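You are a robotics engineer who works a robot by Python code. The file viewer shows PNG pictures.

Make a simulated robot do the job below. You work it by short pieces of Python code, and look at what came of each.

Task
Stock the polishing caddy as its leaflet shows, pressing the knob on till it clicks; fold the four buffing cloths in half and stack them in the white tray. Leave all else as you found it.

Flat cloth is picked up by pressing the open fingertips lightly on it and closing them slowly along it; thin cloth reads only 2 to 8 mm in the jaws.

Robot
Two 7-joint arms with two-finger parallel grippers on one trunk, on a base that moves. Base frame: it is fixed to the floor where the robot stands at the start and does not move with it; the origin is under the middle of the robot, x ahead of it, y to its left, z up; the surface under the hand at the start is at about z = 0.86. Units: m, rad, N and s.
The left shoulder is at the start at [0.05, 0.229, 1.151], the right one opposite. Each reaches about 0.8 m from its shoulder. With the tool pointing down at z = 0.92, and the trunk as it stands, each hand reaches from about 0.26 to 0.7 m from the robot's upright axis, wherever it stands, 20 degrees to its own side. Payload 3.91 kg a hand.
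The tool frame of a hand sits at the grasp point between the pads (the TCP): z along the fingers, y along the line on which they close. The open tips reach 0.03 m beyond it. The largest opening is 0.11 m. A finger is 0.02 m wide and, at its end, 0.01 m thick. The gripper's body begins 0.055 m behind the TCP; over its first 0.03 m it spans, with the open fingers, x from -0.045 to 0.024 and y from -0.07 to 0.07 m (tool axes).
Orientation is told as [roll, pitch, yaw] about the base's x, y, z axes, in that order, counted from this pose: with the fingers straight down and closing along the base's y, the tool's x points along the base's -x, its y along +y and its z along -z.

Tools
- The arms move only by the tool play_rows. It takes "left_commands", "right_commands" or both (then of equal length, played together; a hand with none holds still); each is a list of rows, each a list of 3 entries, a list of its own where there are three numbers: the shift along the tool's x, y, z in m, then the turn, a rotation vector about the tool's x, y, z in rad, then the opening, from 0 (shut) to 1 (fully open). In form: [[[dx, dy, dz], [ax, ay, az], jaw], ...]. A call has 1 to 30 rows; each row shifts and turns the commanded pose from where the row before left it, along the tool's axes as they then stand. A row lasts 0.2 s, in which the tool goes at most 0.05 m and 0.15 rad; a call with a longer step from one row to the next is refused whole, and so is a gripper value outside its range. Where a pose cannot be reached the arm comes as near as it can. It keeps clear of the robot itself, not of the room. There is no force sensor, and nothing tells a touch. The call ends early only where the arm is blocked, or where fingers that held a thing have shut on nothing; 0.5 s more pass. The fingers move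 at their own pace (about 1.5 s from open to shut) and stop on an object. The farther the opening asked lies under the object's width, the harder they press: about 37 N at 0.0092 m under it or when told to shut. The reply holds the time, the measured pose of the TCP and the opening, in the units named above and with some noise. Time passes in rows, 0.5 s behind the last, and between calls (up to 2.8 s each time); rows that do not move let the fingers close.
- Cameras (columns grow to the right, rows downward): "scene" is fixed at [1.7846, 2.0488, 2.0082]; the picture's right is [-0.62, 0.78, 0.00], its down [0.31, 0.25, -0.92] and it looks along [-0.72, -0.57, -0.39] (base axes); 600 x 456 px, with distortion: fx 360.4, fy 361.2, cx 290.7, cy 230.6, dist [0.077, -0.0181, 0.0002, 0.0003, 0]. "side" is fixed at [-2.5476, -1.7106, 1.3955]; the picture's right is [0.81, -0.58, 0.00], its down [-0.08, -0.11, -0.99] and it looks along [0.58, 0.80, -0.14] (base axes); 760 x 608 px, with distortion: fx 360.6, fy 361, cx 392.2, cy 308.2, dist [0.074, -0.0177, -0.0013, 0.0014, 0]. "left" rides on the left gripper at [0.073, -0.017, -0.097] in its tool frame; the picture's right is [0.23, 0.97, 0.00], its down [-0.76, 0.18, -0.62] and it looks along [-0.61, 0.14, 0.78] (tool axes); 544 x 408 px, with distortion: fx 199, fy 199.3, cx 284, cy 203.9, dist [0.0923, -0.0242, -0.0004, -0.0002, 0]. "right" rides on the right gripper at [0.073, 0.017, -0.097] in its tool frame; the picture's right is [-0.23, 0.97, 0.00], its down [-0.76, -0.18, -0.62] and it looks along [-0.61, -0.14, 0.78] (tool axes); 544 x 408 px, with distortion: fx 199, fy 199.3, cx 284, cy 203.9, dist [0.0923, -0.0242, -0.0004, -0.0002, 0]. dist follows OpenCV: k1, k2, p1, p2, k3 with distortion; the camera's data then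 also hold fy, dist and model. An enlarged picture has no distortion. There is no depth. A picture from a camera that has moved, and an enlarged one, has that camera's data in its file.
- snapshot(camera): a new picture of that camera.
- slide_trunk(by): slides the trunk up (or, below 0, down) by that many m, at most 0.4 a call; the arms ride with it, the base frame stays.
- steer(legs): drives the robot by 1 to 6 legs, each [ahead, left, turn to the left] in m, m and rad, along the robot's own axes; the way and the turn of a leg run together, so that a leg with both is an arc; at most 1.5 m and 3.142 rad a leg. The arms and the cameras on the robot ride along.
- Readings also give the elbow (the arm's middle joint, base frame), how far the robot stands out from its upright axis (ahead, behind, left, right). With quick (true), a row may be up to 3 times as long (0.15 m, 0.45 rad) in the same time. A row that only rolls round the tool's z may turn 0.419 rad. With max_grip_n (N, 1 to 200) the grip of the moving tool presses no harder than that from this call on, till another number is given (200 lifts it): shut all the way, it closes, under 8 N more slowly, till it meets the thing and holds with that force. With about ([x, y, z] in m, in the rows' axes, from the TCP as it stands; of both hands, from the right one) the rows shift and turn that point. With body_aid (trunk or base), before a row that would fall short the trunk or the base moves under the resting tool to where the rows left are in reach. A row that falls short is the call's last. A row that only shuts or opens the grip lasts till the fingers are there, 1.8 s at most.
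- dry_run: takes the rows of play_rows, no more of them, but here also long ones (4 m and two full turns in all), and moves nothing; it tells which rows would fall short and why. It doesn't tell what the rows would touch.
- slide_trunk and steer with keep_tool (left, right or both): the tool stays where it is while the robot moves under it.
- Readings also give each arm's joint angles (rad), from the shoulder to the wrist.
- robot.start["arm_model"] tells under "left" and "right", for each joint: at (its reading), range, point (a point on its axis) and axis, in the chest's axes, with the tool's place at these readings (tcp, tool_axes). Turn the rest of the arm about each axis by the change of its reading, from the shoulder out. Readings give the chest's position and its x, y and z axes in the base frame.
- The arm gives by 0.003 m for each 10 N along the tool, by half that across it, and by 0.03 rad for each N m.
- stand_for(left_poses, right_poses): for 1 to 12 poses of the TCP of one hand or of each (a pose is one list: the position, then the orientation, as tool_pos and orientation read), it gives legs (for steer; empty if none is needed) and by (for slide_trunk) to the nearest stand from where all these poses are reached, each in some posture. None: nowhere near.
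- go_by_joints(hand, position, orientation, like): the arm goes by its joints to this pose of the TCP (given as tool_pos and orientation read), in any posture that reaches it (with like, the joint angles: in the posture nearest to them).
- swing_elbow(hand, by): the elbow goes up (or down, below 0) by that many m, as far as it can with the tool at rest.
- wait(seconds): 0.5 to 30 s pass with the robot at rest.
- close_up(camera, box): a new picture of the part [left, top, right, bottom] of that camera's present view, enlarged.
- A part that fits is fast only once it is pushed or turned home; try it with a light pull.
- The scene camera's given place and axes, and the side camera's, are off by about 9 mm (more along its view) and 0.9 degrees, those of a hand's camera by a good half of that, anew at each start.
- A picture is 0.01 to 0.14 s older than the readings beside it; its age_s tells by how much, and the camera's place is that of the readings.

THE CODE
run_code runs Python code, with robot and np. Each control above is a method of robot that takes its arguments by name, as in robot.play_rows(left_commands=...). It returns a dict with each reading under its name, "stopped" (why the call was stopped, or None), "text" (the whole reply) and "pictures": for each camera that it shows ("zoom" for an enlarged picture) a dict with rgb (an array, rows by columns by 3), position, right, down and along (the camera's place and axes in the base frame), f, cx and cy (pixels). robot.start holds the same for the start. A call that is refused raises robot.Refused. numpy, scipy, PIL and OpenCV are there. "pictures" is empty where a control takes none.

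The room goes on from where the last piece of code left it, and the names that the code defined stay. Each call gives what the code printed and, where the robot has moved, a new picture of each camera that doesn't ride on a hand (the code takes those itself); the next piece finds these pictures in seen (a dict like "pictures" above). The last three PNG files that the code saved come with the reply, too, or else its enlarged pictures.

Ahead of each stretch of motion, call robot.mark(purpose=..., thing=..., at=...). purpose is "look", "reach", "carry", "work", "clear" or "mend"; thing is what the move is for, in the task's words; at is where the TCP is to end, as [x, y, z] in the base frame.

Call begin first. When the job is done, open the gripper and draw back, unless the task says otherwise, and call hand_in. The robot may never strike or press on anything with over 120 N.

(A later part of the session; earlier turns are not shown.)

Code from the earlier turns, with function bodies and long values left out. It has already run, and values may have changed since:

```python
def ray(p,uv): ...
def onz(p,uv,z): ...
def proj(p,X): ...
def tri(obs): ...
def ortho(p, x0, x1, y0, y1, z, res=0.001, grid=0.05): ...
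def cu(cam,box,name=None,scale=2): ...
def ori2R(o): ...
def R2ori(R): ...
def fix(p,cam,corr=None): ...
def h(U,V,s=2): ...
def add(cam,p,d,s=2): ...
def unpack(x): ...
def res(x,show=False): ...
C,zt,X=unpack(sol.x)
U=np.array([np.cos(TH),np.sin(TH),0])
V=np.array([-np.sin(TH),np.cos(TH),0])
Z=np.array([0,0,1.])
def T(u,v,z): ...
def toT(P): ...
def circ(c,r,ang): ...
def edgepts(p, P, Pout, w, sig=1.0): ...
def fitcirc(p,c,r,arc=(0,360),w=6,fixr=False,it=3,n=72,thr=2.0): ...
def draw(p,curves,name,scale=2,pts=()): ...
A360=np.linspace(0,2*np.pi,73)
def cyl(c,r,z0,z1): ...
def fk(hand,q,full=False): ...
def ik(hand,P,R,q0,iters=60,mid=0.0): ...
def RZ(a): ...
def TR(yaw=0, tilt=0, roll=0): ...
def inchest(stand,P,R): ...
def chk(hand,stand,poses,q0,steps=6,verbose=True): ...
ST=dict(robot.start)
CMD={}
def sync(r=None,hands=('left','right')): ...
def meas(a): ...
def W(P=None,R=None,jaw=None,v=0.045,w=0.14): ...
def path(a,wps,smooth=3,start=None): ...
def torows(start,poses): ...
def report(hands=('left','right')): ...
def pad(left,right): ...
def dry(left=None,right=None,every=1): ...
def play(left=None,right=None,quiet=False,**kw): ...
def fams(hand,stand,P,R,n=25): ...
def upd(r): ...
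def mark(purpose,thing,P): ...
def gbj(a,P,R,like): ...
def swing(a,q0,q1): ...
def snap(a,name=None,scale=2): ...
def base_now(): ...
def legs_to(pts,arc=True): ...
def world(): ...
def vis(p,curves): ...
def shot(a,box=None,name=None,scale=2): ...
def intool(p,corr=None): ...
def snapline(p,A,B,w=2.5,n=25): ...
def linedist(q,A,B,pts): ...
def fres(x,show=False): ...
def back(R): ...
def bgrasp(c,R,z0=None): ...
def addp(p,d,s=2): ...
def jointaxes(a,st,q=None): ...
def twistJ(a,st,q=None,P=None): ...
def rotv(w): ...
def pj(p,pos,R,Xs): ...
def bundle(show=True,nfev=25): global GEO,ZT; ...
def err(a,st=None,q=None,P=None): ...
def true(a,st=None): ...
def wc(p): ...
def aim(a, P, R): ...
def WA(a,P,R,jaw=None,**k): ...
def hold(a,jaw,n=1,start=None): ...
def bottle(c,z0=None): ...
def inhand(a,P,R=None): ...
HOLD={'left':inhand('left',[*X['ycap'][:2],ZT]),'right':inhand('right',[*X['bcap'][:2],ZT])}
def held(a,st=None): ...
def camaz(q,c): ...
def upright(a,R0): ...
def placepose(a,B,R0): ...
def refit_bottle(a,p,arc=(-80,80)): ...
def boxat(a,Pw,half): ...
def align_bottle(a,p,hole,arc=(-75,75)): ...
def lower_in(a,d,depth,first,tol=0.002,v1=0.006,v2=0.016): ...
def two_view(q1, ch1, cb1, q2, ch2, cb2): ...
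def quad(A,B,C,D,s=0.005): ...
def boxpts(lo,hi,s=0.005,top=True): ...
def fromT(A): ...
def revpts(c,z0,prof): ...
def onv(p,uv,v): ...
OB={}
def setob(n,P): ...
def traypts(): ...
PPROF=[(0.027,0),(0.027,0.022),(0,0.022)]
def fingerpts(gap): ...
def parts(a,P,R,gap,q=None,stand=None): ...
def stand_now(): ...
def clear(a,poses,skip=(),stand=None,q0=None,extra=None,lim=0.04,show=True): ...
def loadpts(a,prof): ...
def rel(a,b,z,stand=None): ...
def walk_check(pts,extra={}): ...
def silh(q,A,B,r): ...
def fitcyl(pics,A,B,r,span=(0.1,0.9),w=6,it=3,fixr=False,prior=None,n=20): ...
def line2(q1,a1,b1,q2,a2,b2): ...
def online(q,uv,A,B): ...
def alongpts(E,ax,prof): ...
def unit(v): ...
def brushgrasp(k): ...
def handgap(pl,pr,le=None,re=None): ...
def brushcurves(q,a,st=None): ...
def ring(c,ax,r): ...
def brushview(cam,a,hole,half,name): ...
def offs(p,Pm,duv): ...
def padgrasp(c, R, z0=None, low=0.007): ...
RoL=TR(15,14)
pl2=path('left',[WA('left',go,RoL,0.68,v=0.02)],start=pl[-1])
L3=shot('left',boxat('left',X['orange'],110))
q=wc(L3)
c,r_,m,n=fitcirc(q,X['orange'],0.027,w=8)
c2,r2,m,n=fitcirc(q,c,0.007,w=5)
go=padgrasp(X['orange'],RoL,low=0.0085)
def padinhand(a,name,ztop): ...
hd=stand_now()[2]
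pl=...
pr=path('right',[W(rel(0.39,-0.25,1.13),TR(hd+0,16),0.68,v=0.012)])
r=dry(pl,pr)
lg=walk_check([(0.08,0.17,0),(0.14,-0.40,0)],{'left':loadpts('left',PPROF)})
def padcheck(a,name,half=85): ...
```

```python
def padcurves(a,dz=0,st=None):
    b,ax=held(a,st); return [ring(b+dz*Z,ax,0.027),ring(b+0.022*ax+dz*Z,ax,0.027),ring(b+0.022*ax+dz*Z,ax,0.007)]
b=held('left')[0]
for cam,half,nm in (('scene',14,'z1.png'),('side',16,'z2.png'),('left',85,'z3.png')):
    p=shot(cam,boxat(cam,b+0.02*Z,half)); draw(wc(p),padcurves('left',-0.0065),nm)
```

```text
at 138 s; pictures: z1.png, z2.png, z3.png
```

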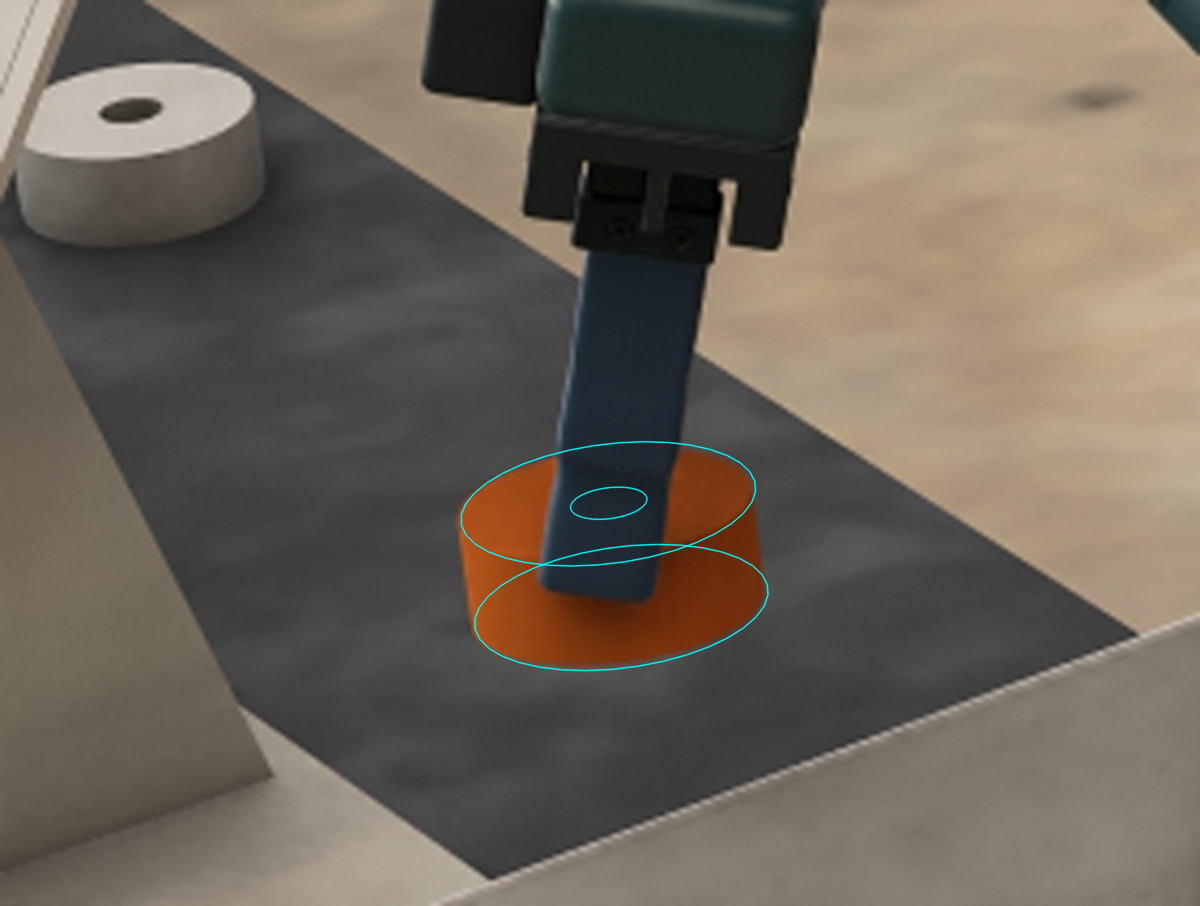

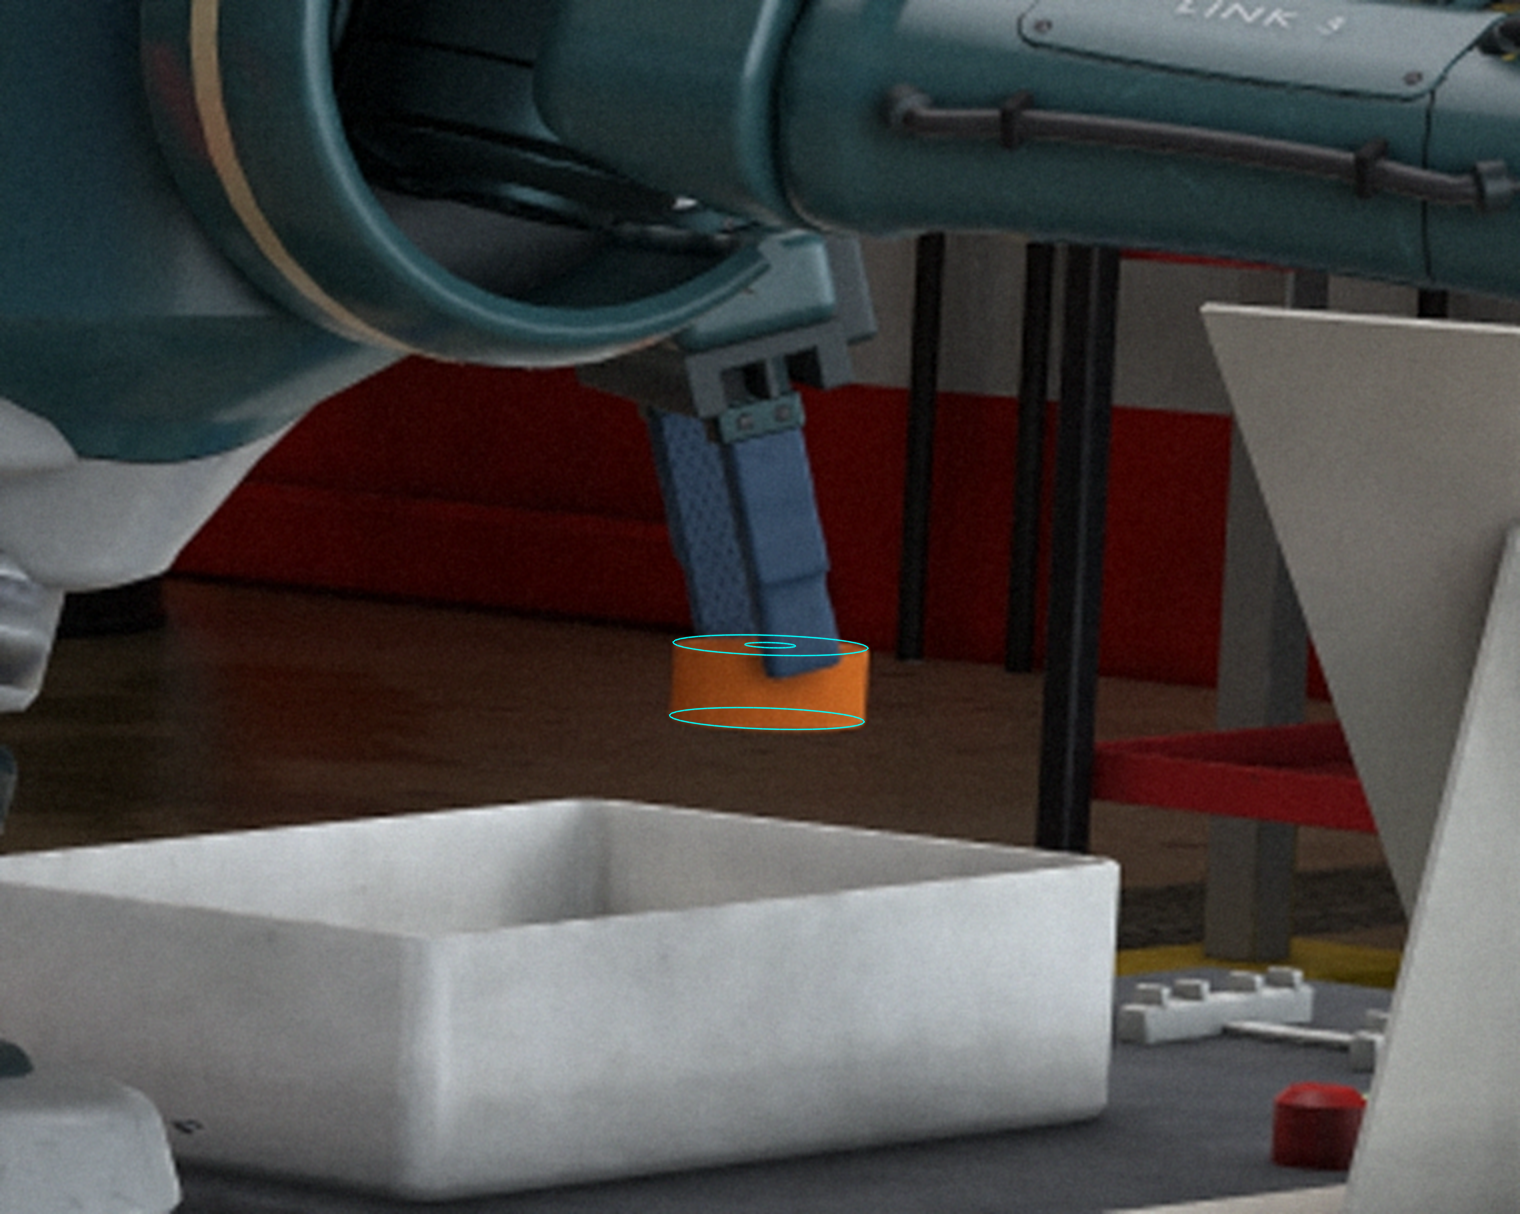

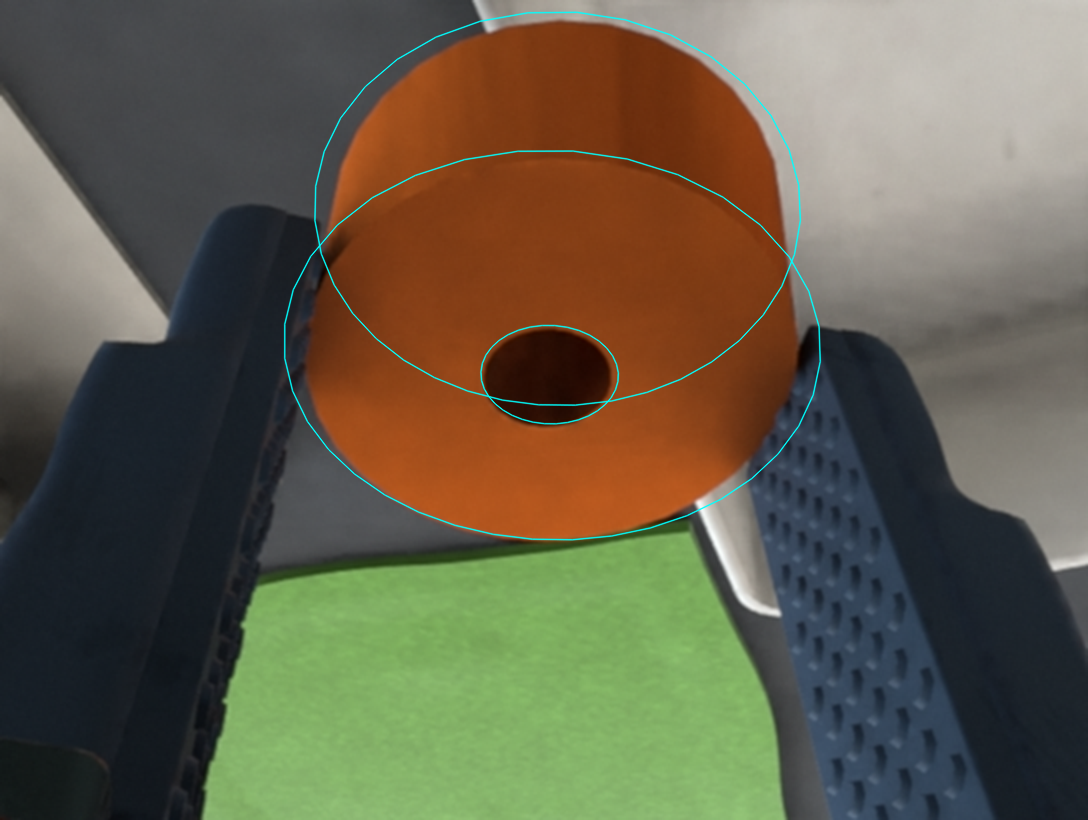

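```python
Pt,Rt=true('left'); HOLD['left']=(HOLD['left'][0]+Rt.T@(-0.0063*Z),HOLD['left'][1])
_,d0=padcheck('left','z1.png')
r=robot.wait(seconds=1.0); ST.update({k:v for k,v in r.items() if k!='pictures'})
_,d1=padcheck('left','z1.png'); print('moved mm',toT(d1-d0)*1000, ST['left_finger_gap'])
```

```text
hole vs held model [ 0.1506 -0.2996  0.    ] 0.006688071036810621
hole vs held model [ 0.1144 -0.327   0.    ] 0.006688660076931241
moved mm [-0.0362 -0.0274  0.    ] 0.0488
at 139 s; pictures: scene, side, z1.png
```

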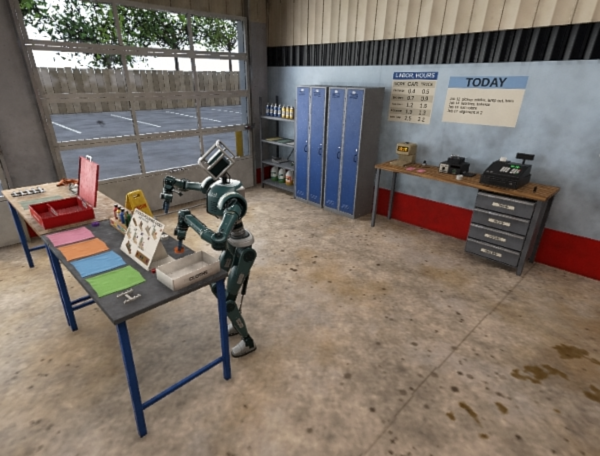

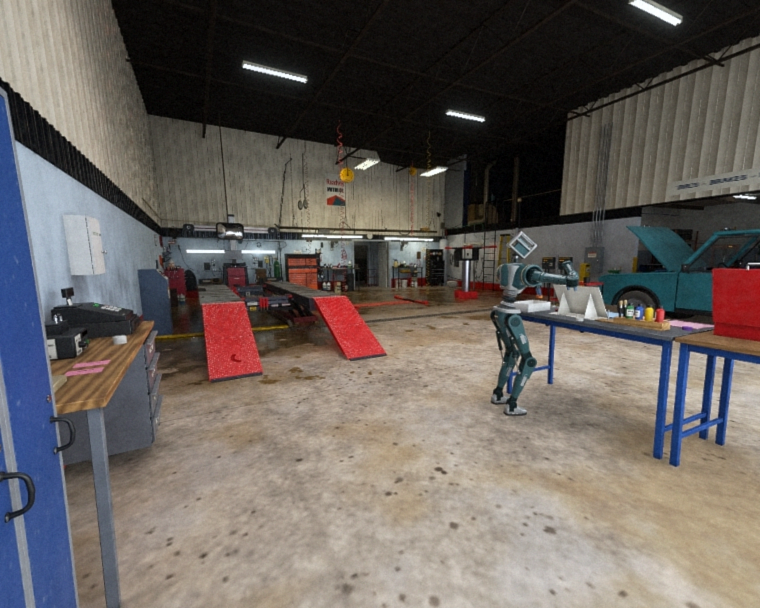

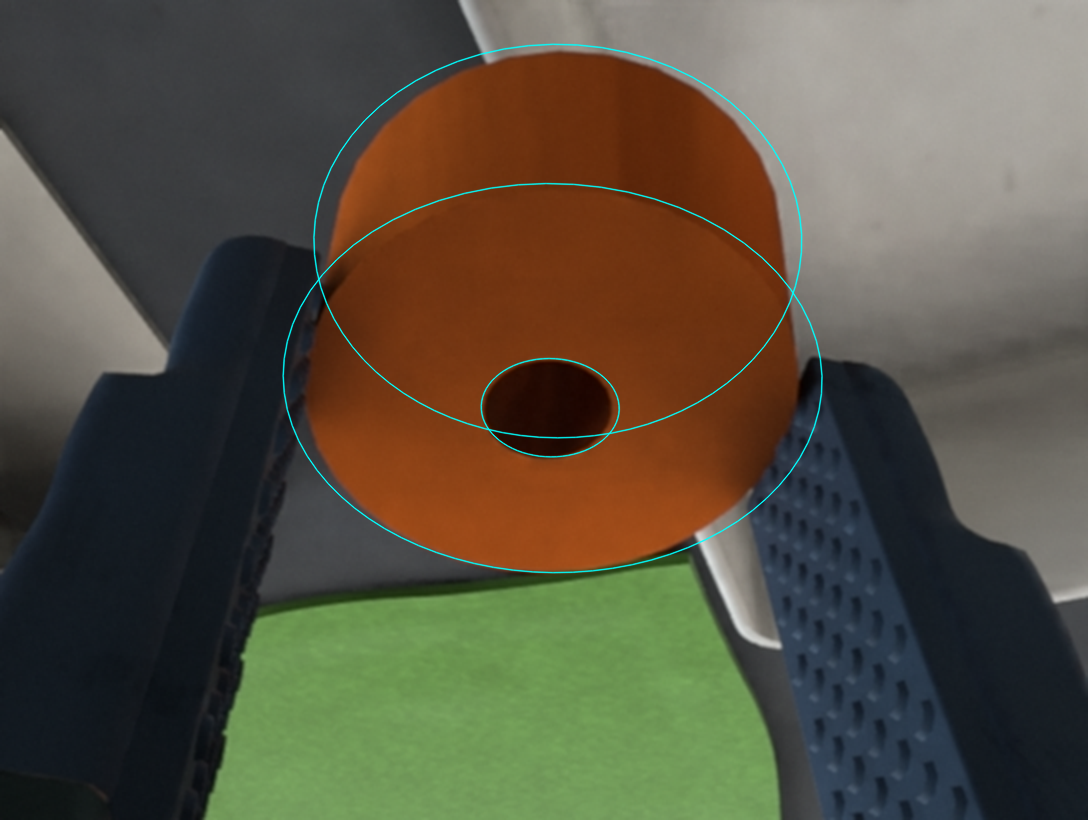

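```python
mark('carry','orange pad',X['sp_top']-0.05*Z)
r=upd(robot.steer(legs=lg)); report()
def spcurves(off=0):
    c=X['sp_top'].copy()+off; zt=c[2]; c[2]=0
    return [circ(c+z*Z,r,A360) for z,r in ((zt,0.002),(zt-0.01,0.005),(zt-0.085,0.005))]
L6=shot('left',boxat('left',X['sp_top']-0.04*Z,70)); draw(wc(L6),spcurves(),'z1.png')
_,d1=padcheck('left','z2.png')
R6=shot('right',None,'z3.png')
```

```text
left uvz [ 0.5297 -0.1876  1.0403] off cmd mm [0. 0. 0.] rot [0. 0. 0.] gap 0.0488 q [ 1.03  0.95 -0.98  2.26  1.22 -1.73  0.89] elbow [0.36 0.08 1.14]
right uvz [ 0.5343 -0.6379  1.1302] off cmd mm [0. 0. 0.] rot [0. 0. 0.] gap 0.074 q [ 1.29  1.09 -0.93  2.25  1.45 -1.83  1.07] elbow [ 0.35 -0.88  1.2 ]
t 146.2 base [ 0.1423 -0.3939] hd 0.6 chest [ 0.1425 -0.3908  1.2296]
hole vs held model [ 0.5203 -0.3045  0.    ] 0.006711479195425147
at 146 s; pictures: scene, side, z1.png, z2.png, z3.png
```

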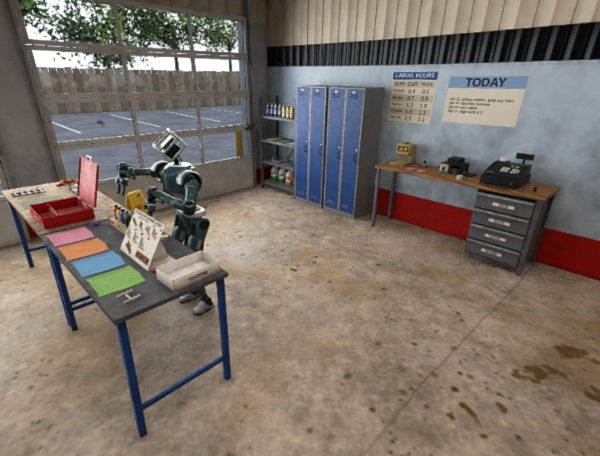

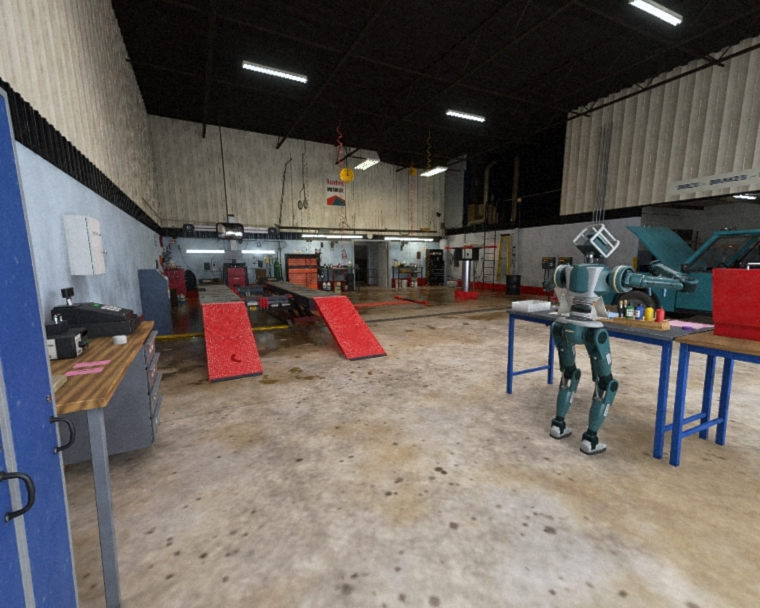

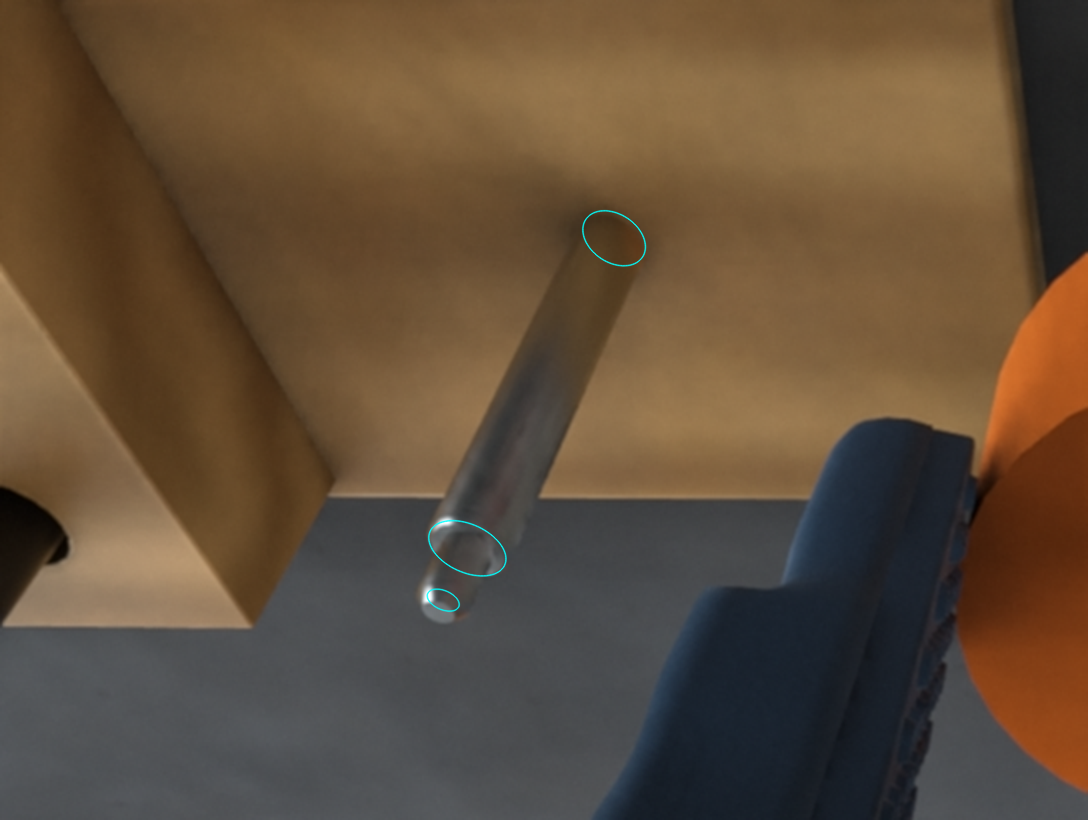

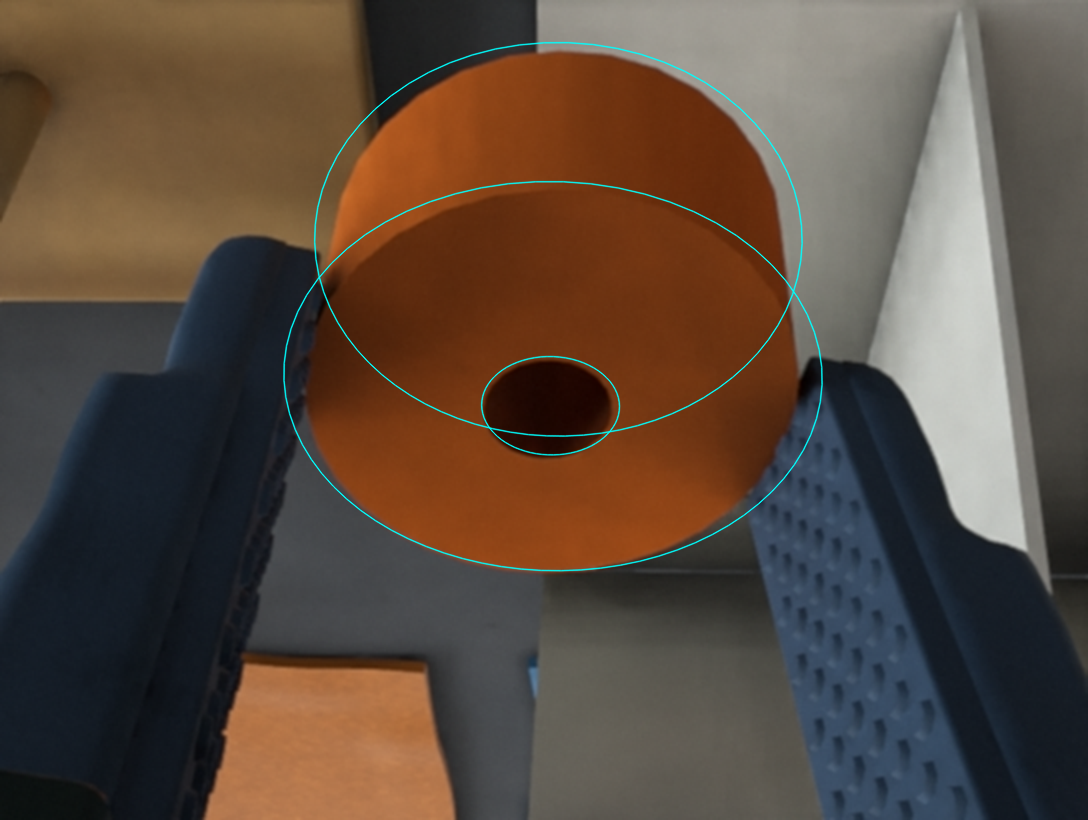

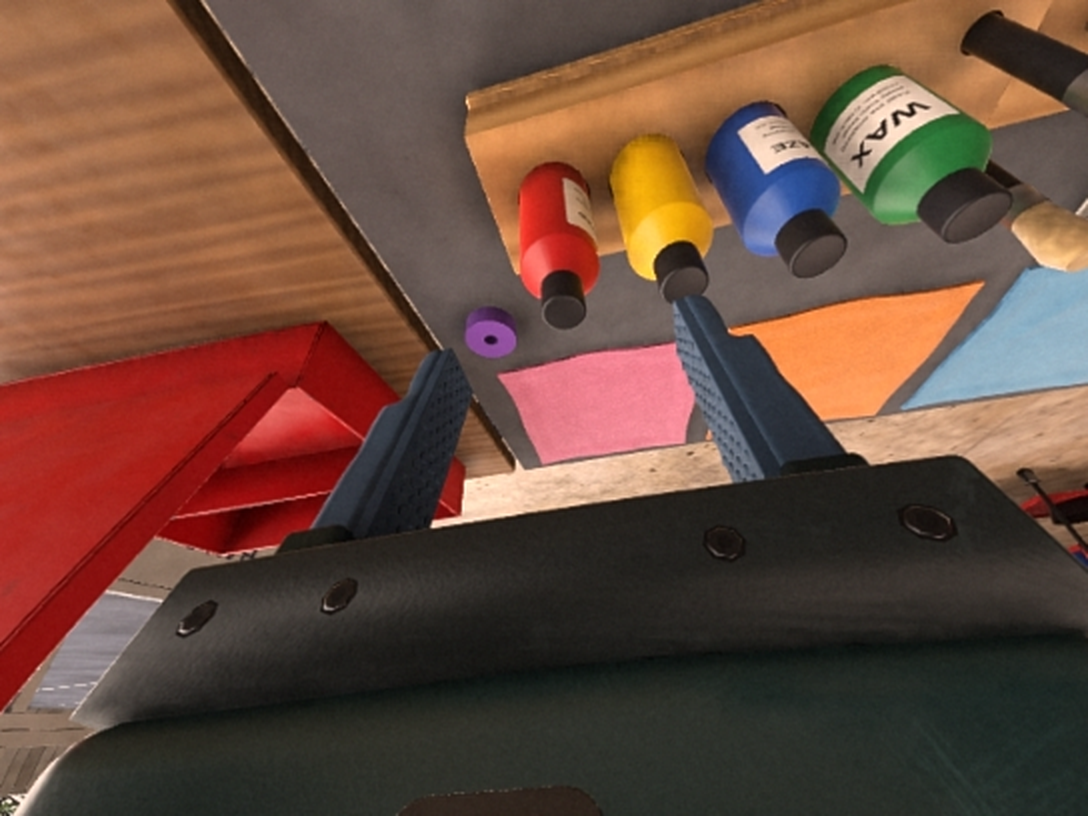

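```python
X['sp_top'][2]=0.9605
SP=X['sp_top'].copy()
def shift_hold(a,d): HOLD[a]=(HOLD[a][0]+true(a)[1].T@d,HOLD[a][1])
shift_hold('left',d1*0.7)
P,R=placepose('left',SP+0.006*Z,TR(-20,14))
pl=path('left',[WA('left',P+0.015*Z+0.015*back(R)+0.01*V,R,v=0.035),WA('left',P,R,v=0.015)])
RpR=TR(0,14); gp=padgrasp(X['purple'],RpR,low=0.005)
pr=path('right',[W(T(0.66,-0.735,1.08),RpR),WA('right',gp+0.07*Z-0.005*U,RpR,0.66)])
clear('left',pl+path('left',[W(pl[-1][0]-0.09*Z),W(jaw=0.6)],start=pl[-1])); clear('right',pr+path('right',[WA('right',gp,RpR,0.66)],start=pr[-1])); r=dry(pl,pr); assert 'every row' in r['text']
mark('carry','orange pad',P-0.09*Z)
play(pl,pr)
L7=shot('left',boxat('left',SP-0.03*Z,90)); draw(wc(L7),spcurves()+padcurves('left'),'z1.png')
S7=shot('side',boxat('side',SP,14)); draw(wc(S7),spcurves()+padcurves('left'),'z2.png')
R7=shot('right',boxat('right',X['purple'],110)); q=wc(R7)
cp,r_,m,n=fitcirc(q,X['purple'],0.027,w=8); c2,r2,m,n=fitcirc(q,cp,0.007,w=5); print(toT(cp),r_,toT(c2),r2,toT(cp-X['purple'])*1000)
draw(q,[circ(cp,r_,A360),circ(c2,r2,A360)],'z3.png')
```

```text
left ik err 0.0000 margin 0.26 q [ 1.22  0.61 -1.55  1.9   1.04 -1.35  0.97] | fingers-caddy 16mm@10, body-caddy 17mm@12, body-brush1 25mm@9, body-leaflet 32mm@3, fingers-table 33mm@12
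right ik err 0.0000 margin 0.22 q [ 1.14  0.84 -1.35  1.21  1.25 -1.15  0.4 ] | fingers-table 4mm@14, fingers-purple 7mm@13, fingers-red 39mm@3
DRY 10 every row is in reach
left uvz [ 0.5813 -0.2959  1.0146] off cmd mm [ 0.1 -0.3  0.2] rot [ 0.0001 -0.0022 -0.0021] gap 0.0488 q [ 1.09  0.56 -1.12  1.98  1.06 -1.74  0.87] elbow [ 0.44 -0.01  1.11]
right uvz [ 0.7205 -0.7463  0.9648] off cmd mm [-0.3  0.2 -0.9] rot [-0.0026 -0.0005  0.0004] gap 0.074 q [ 1.11  0.88 -1.09  1.34  1.17 -1.39  0.41] elbow [ 0.39 -0.85  1.14]
t 148.5 base [ 0.1423 -0.3941] hd 0.6 chest [ 0.1424 -0.3913  1.2288]
[ 0.7311 -0.7464  0.8824] 0.0267836582864024 [ 0.7311 -0.7464  0.8824] 0.007005277849390001 [-1.6729 -0.5971  0.    ]
at 149 s; pictures: scene, side, z1.png, z2.png, z3.png
```

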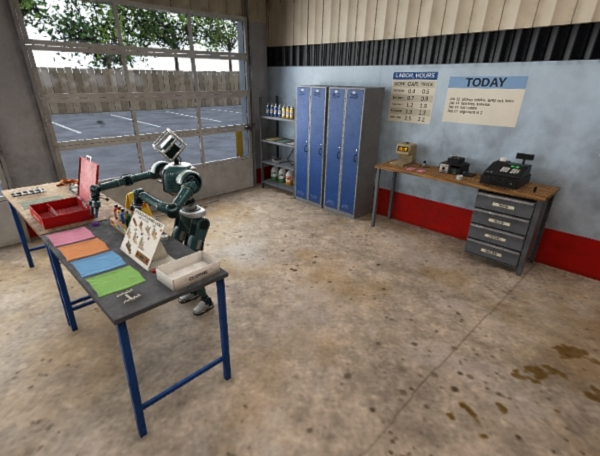

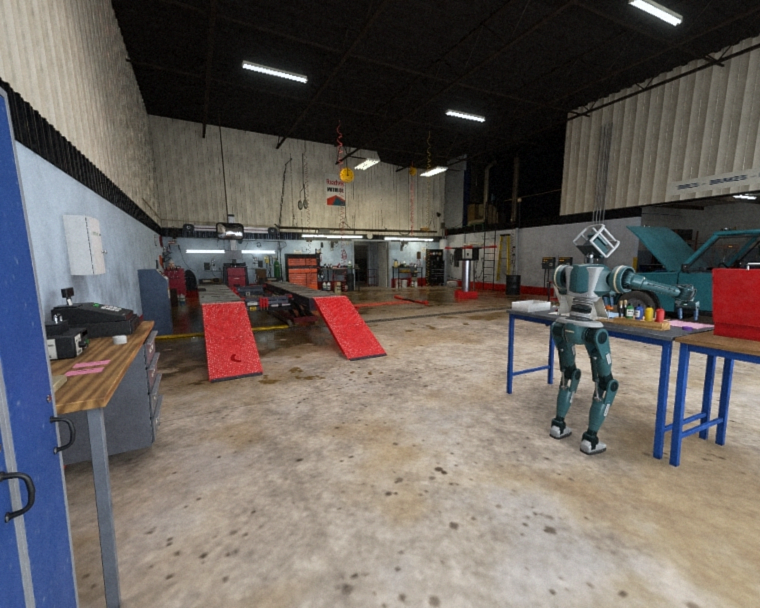

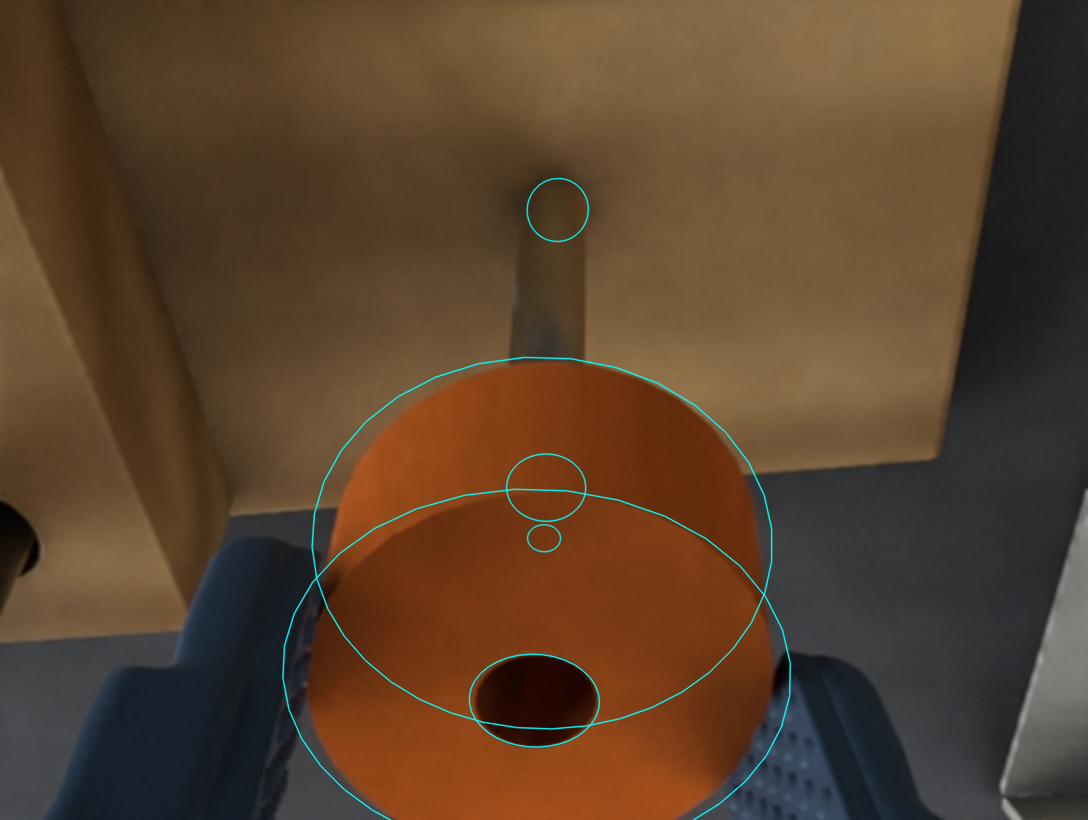

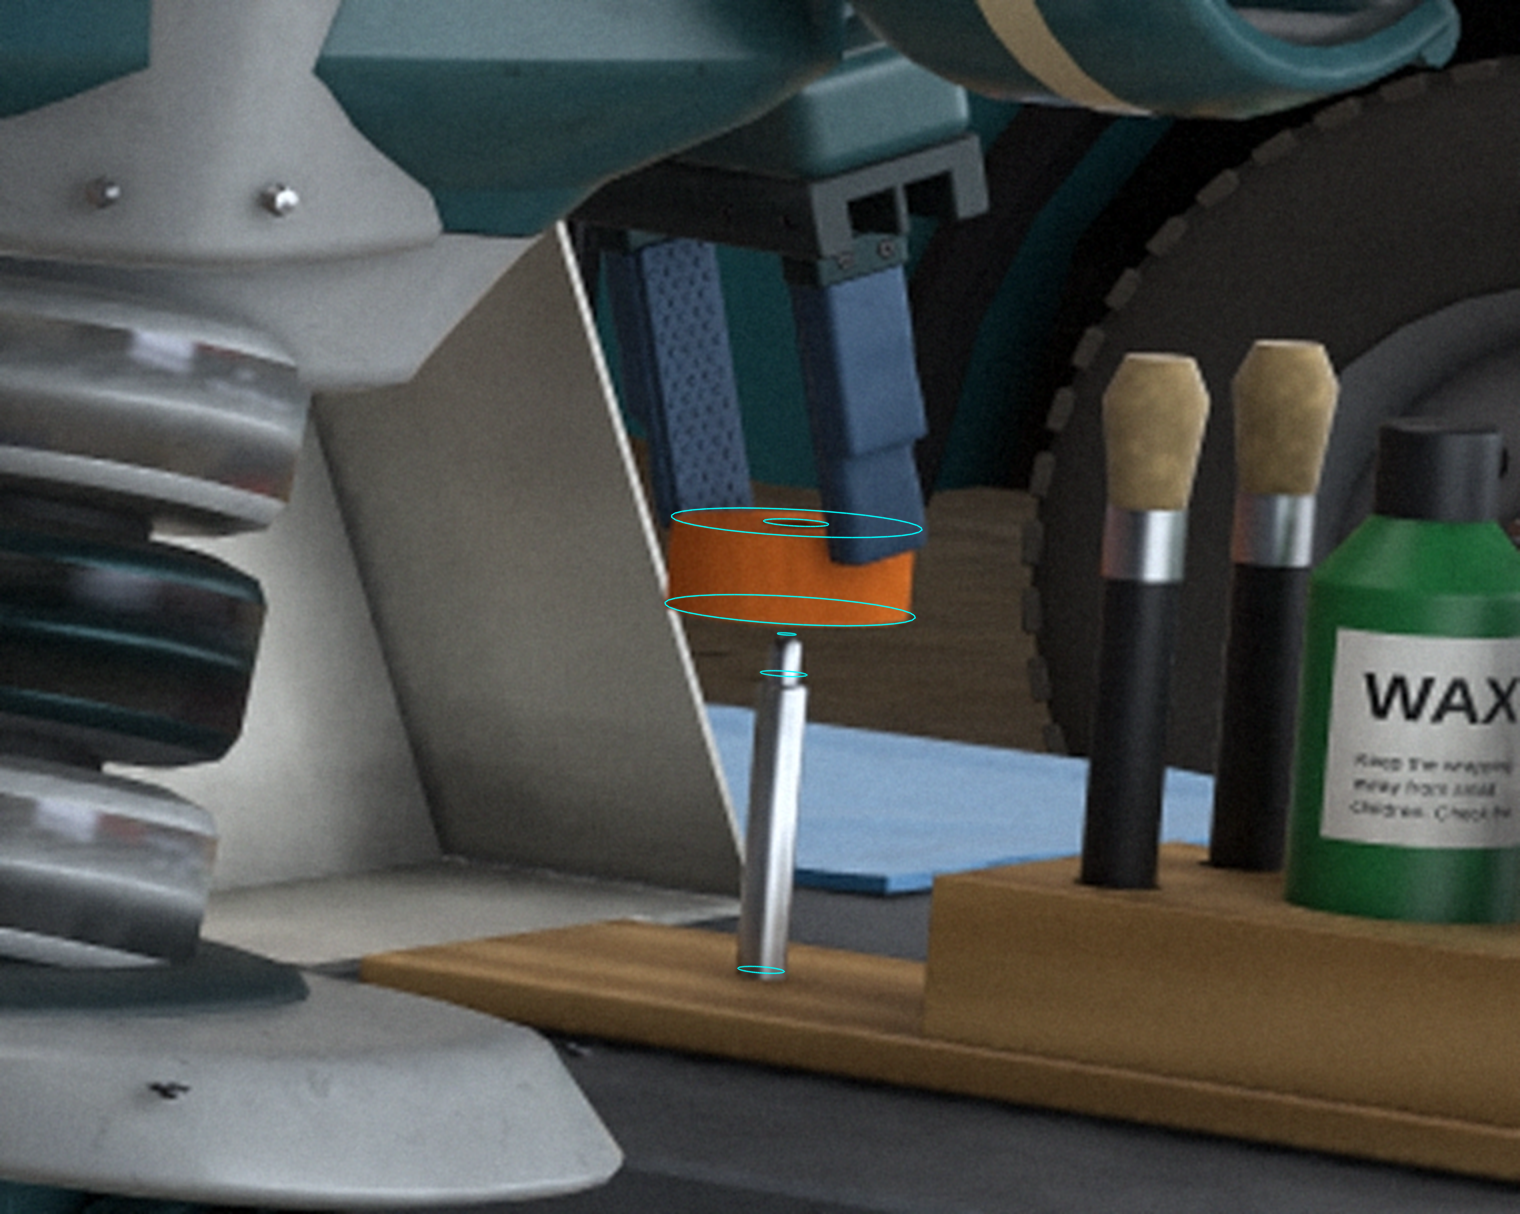

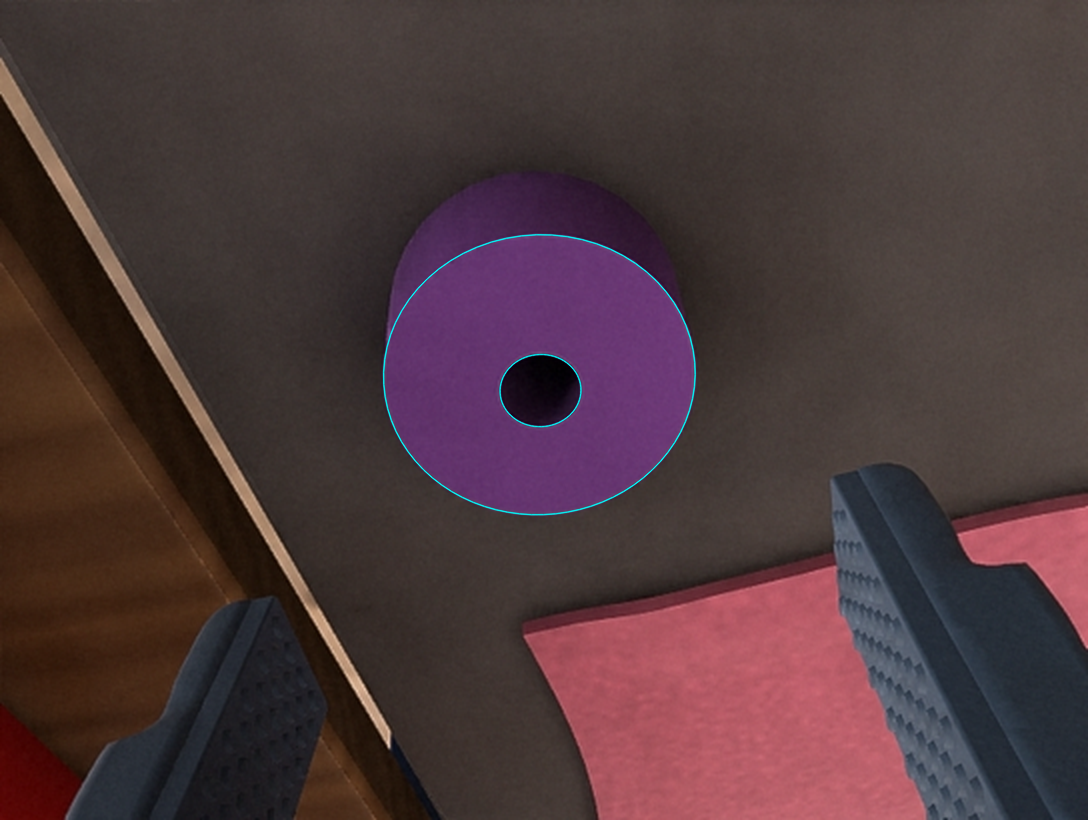

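```python
X['purple'][:2]=cp[:2]; gp=padgrasp(X['purple'],RpR,low=0.005)
P0,R0_,_=CMD['left']; zb=held('left')[0][2]; d=-0.0004*R0_[:,1]; d[2]=0
pl=path('left',[W(P0+d-0.004*Z,v=0.006),W(P0+d-(zb-0.934)*Z,v=0.007)],smooth=1)
pr=path('right',[WA('right',gp+0.015*Z,RpR,0.62,v=0.025),WA('right',gp,RpR,0.62,v=0.012)],smooth=2)
pr=pr+hold('right',0.43,2,pr[-1])
mark('carry','orange pad',P0-(zb-0.876)*Z)
play(pl,pr)
L8,d1=padcheck('left','z1.png')
R8=padinhand('right','z2.png',X['purple'][2]); del OB['purple']
```

```text
left uvz [ 0.5811 -0.2965  0.9822] off cmd mm [-0.  -0.6  0.4] rot [ 0.0001 -0.0022 -0.0011] gap 0.0488 q [ 1.03  0.56 -1.15  1.96  1.   -1.67  0.86] elbow [ 0.43 -0.01  1.1 ]
right uvz [ 0.7233 -0.7474  0.8954] off cmd mm [-0.7 -0.3 -0.1] rot [-0.0029 -0.001   0.001 ] gap 0.0479 q [ 1.01  0.82 -1.11  1.23  1.12 -1.25  0.37] elbow [ 0.39 -0.83  1.12]
t 150.9 base [ 0.1424 -0.3941] hd 0.6 chest [ 0.1424 -0.3913  1.2288]
hole vs held model [ 0.0739 -0.12    0.    ] 0.0067009123257722215
pad hole [ 0.7309 -0.7461  0.8824] 0.006580398167470115 72 vs guess [0.4744 0.4998 0.    ]
(array([0.0026, 0.0005, 0.036 ]), array([-0.2428, -0.0028, -0.9701]))
at 151 s; pictures: scene, side, z1.png, z2.png
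```

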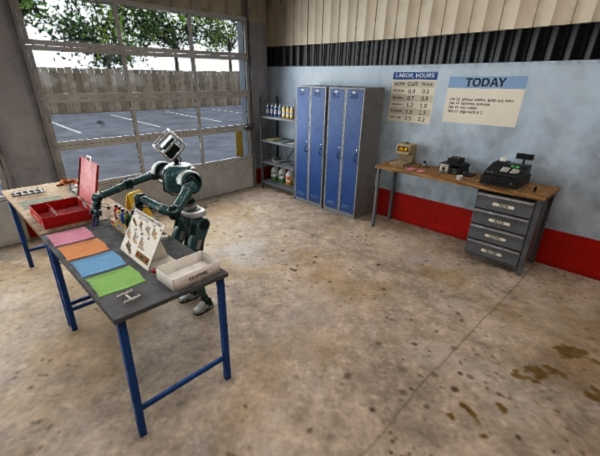

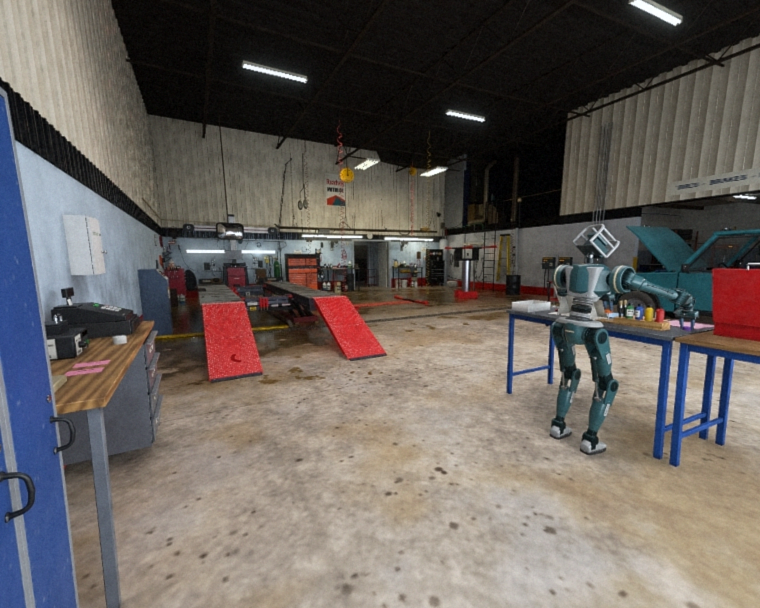

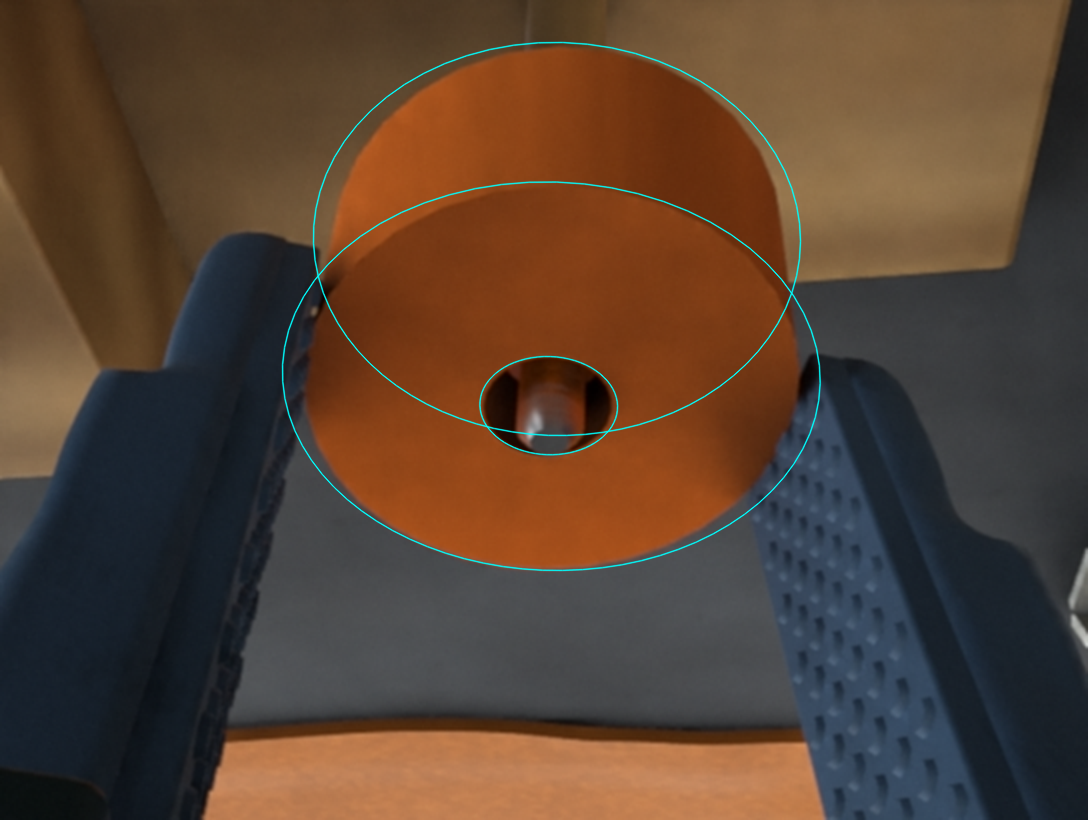

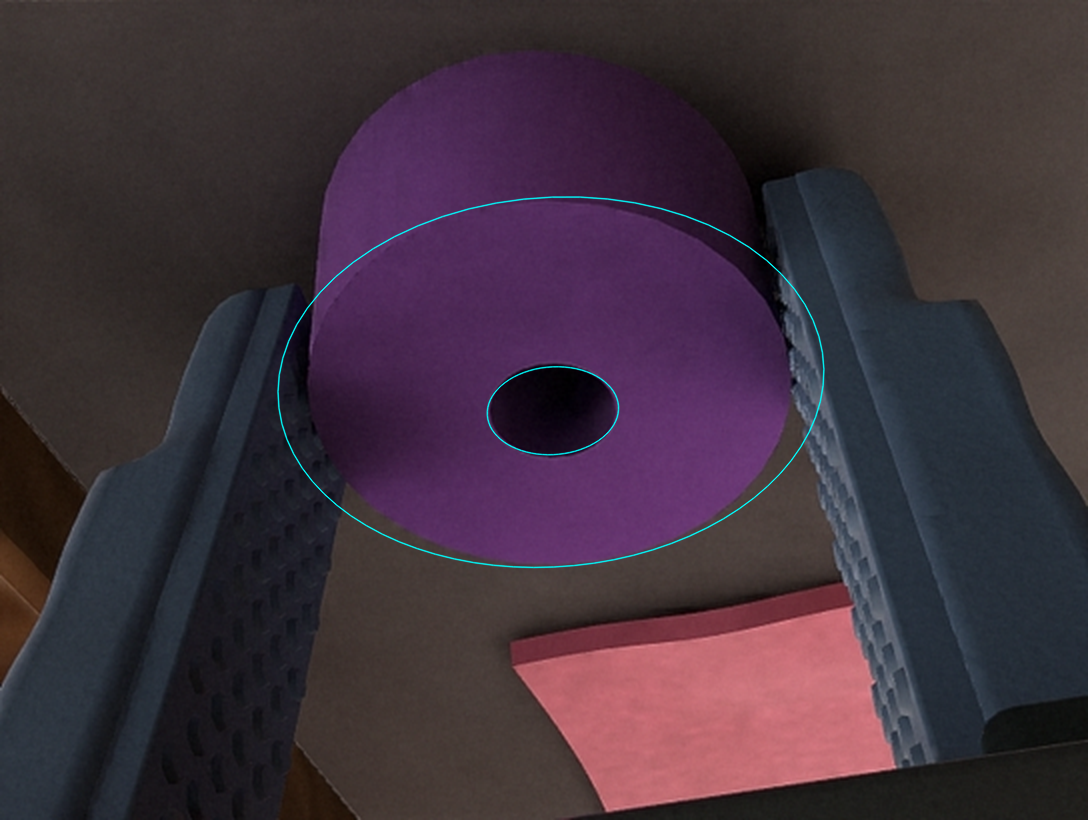

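```python
P0,R0_,_=CMD['left']; zb=held('left')[0][2]
pl=path('left',[W(P0-(zb-0.8752)*Z,v=0.018)],smooth=2)
mark('carry','orange pad',pl[-1][0])
play(pl)
L9,d1=padcheck('left','z1.png')
assert np.linalg.norm(d1)<0.003
setob('orange',revpts(SP,0.874,PPROF))
P0=CMD['left'][0]
pl0=hold('left',0.64,1)
pl1=path('left',[W(P0+0.035*Z+0.012*back(R0_),jaw=0.64,v=0.03),W(P0+0.06*Z+0.05*back(R0_),jaw=0.66)],smooth=2,start=pl0[-1])
RwL=TR(-20,8); gw=padgrasp(X['white'],RwL,low=0.005)
pl2=path('left',[WA('left',gw+0.07*Z,RwL,0.66)],start=pl1[-1])
pl3=path('left',[WA('left',gw,RwL,0.66,v=0.02)],start=pl2[-1])
pr=path('right',[W(CMD['right'][0]+0.06*Z,v=0.03),W(T(0.69,-0.745,1.06)),W(T(0.60,-0.71,1.11)),W(T(0.50,-0.58,1.10),upright('right',TR(20,14)))])
clear('left',pl0+pl1+pl2+pl3); clear('right',pr,extra=(loadpts('right',PPROF),0.054)); r=dry(pl0+pl1+pl2+pl3,pr); assert 'every row' in r['text']
mark('clear','orange pad',pl1[-1][0])
play(pl0+pl1,quiet=True)
mark('reach','white pad',gw)
play(pl2,pr)
L10=shot('left',boxat('left',X['white'],110)); q=wc(L10)
cw,r_,m,n=fitcirc(q,X['white'],0.027,w=8); c2,r2,m,n=fitcirc(q,cw,0.007,w=5); print(toT(cw),r_,toT(c2),r2,toT(cw-X['white'])*1000)
draw(q,[circ(cw,r_,A360),circ(c2,r2,A360)],'z2.png')
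R10,dr=padcheck('right','z3.png')
```

```text
left uvz [ 0.5809 -0.2963  0.9234] off cmd mm [-0.1 -0.4  0.4] rot [ 0.0001 -0.0022  0.0009] gap 0.0488 q [ 0.95  0.57 -1.24  1.9   0.9  -1.54  0.84] elbow [ 0.41 -0.01  1.08]
t 152.3 base [ 0.1424 -0.3941] hd 0.6 chest [ 0.1425 -0.3912  1.2294]
hole vs held model [-0.2626  0.0235  0.    ] 0.006668986006130181
left ik err 0.0000 margin 0.10 q [ 0.97  1.19 -1.5   2.31  0.98 -1.27  0.83] | fingers-white 6mm@18, fingers-table 6mm@19, fingers-orange 7mm@0, body-caddy 16mm@0, fingers-caddy 16mm@0, body-brush1 28mm@0
right ik err 0.0000 margin 0.15 q [ 1.5   1.04 -1.27  2.36  1.52 -1.63  0.96] | load-table 6mm@0, fingers-table 10mm@0
DRY 20 every row is in reach
left uvz [ 0.4558 -0.1508  0.9675] off cmd mm [ 0.1 -1.2  0.3] rot [0.0024 0.0013 0.0004] gap 0.0738 q [ 0.8   1.2  -1.06  2.41  1.15 -1.52  0.78] elbow [0.29 0.12 1.15]
right uvz [ 0.4995 -0.5803  1.1004] off cmd mm [-0.5 -0.3  0.4] rot [-0.0006 -0.0042 -0.0034] gap 0.0479 q [ 1.23  0.98 -0.97  2.37  1.44 -1.79  0.95] elbow [ 0.38 -0.87  1.18]
t 157.3 base [ 0.1424 -0.3941] hd 0.6 chest [ 0.1422 -0.3914  1.2314]
[ 0.4607 -0.1496  0.8825] 0.02687851812962516 [ 0.4607 -0.1495  0.8825] 0.006885536234572505 [-0.5227 -0.1039  0.    ]
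hole vs held model [-0.0362 -0.3161  0.    ] 0.006624072434436852
at 157 s; pictures: scene, side, z1.png, z2.png, z3.png
```

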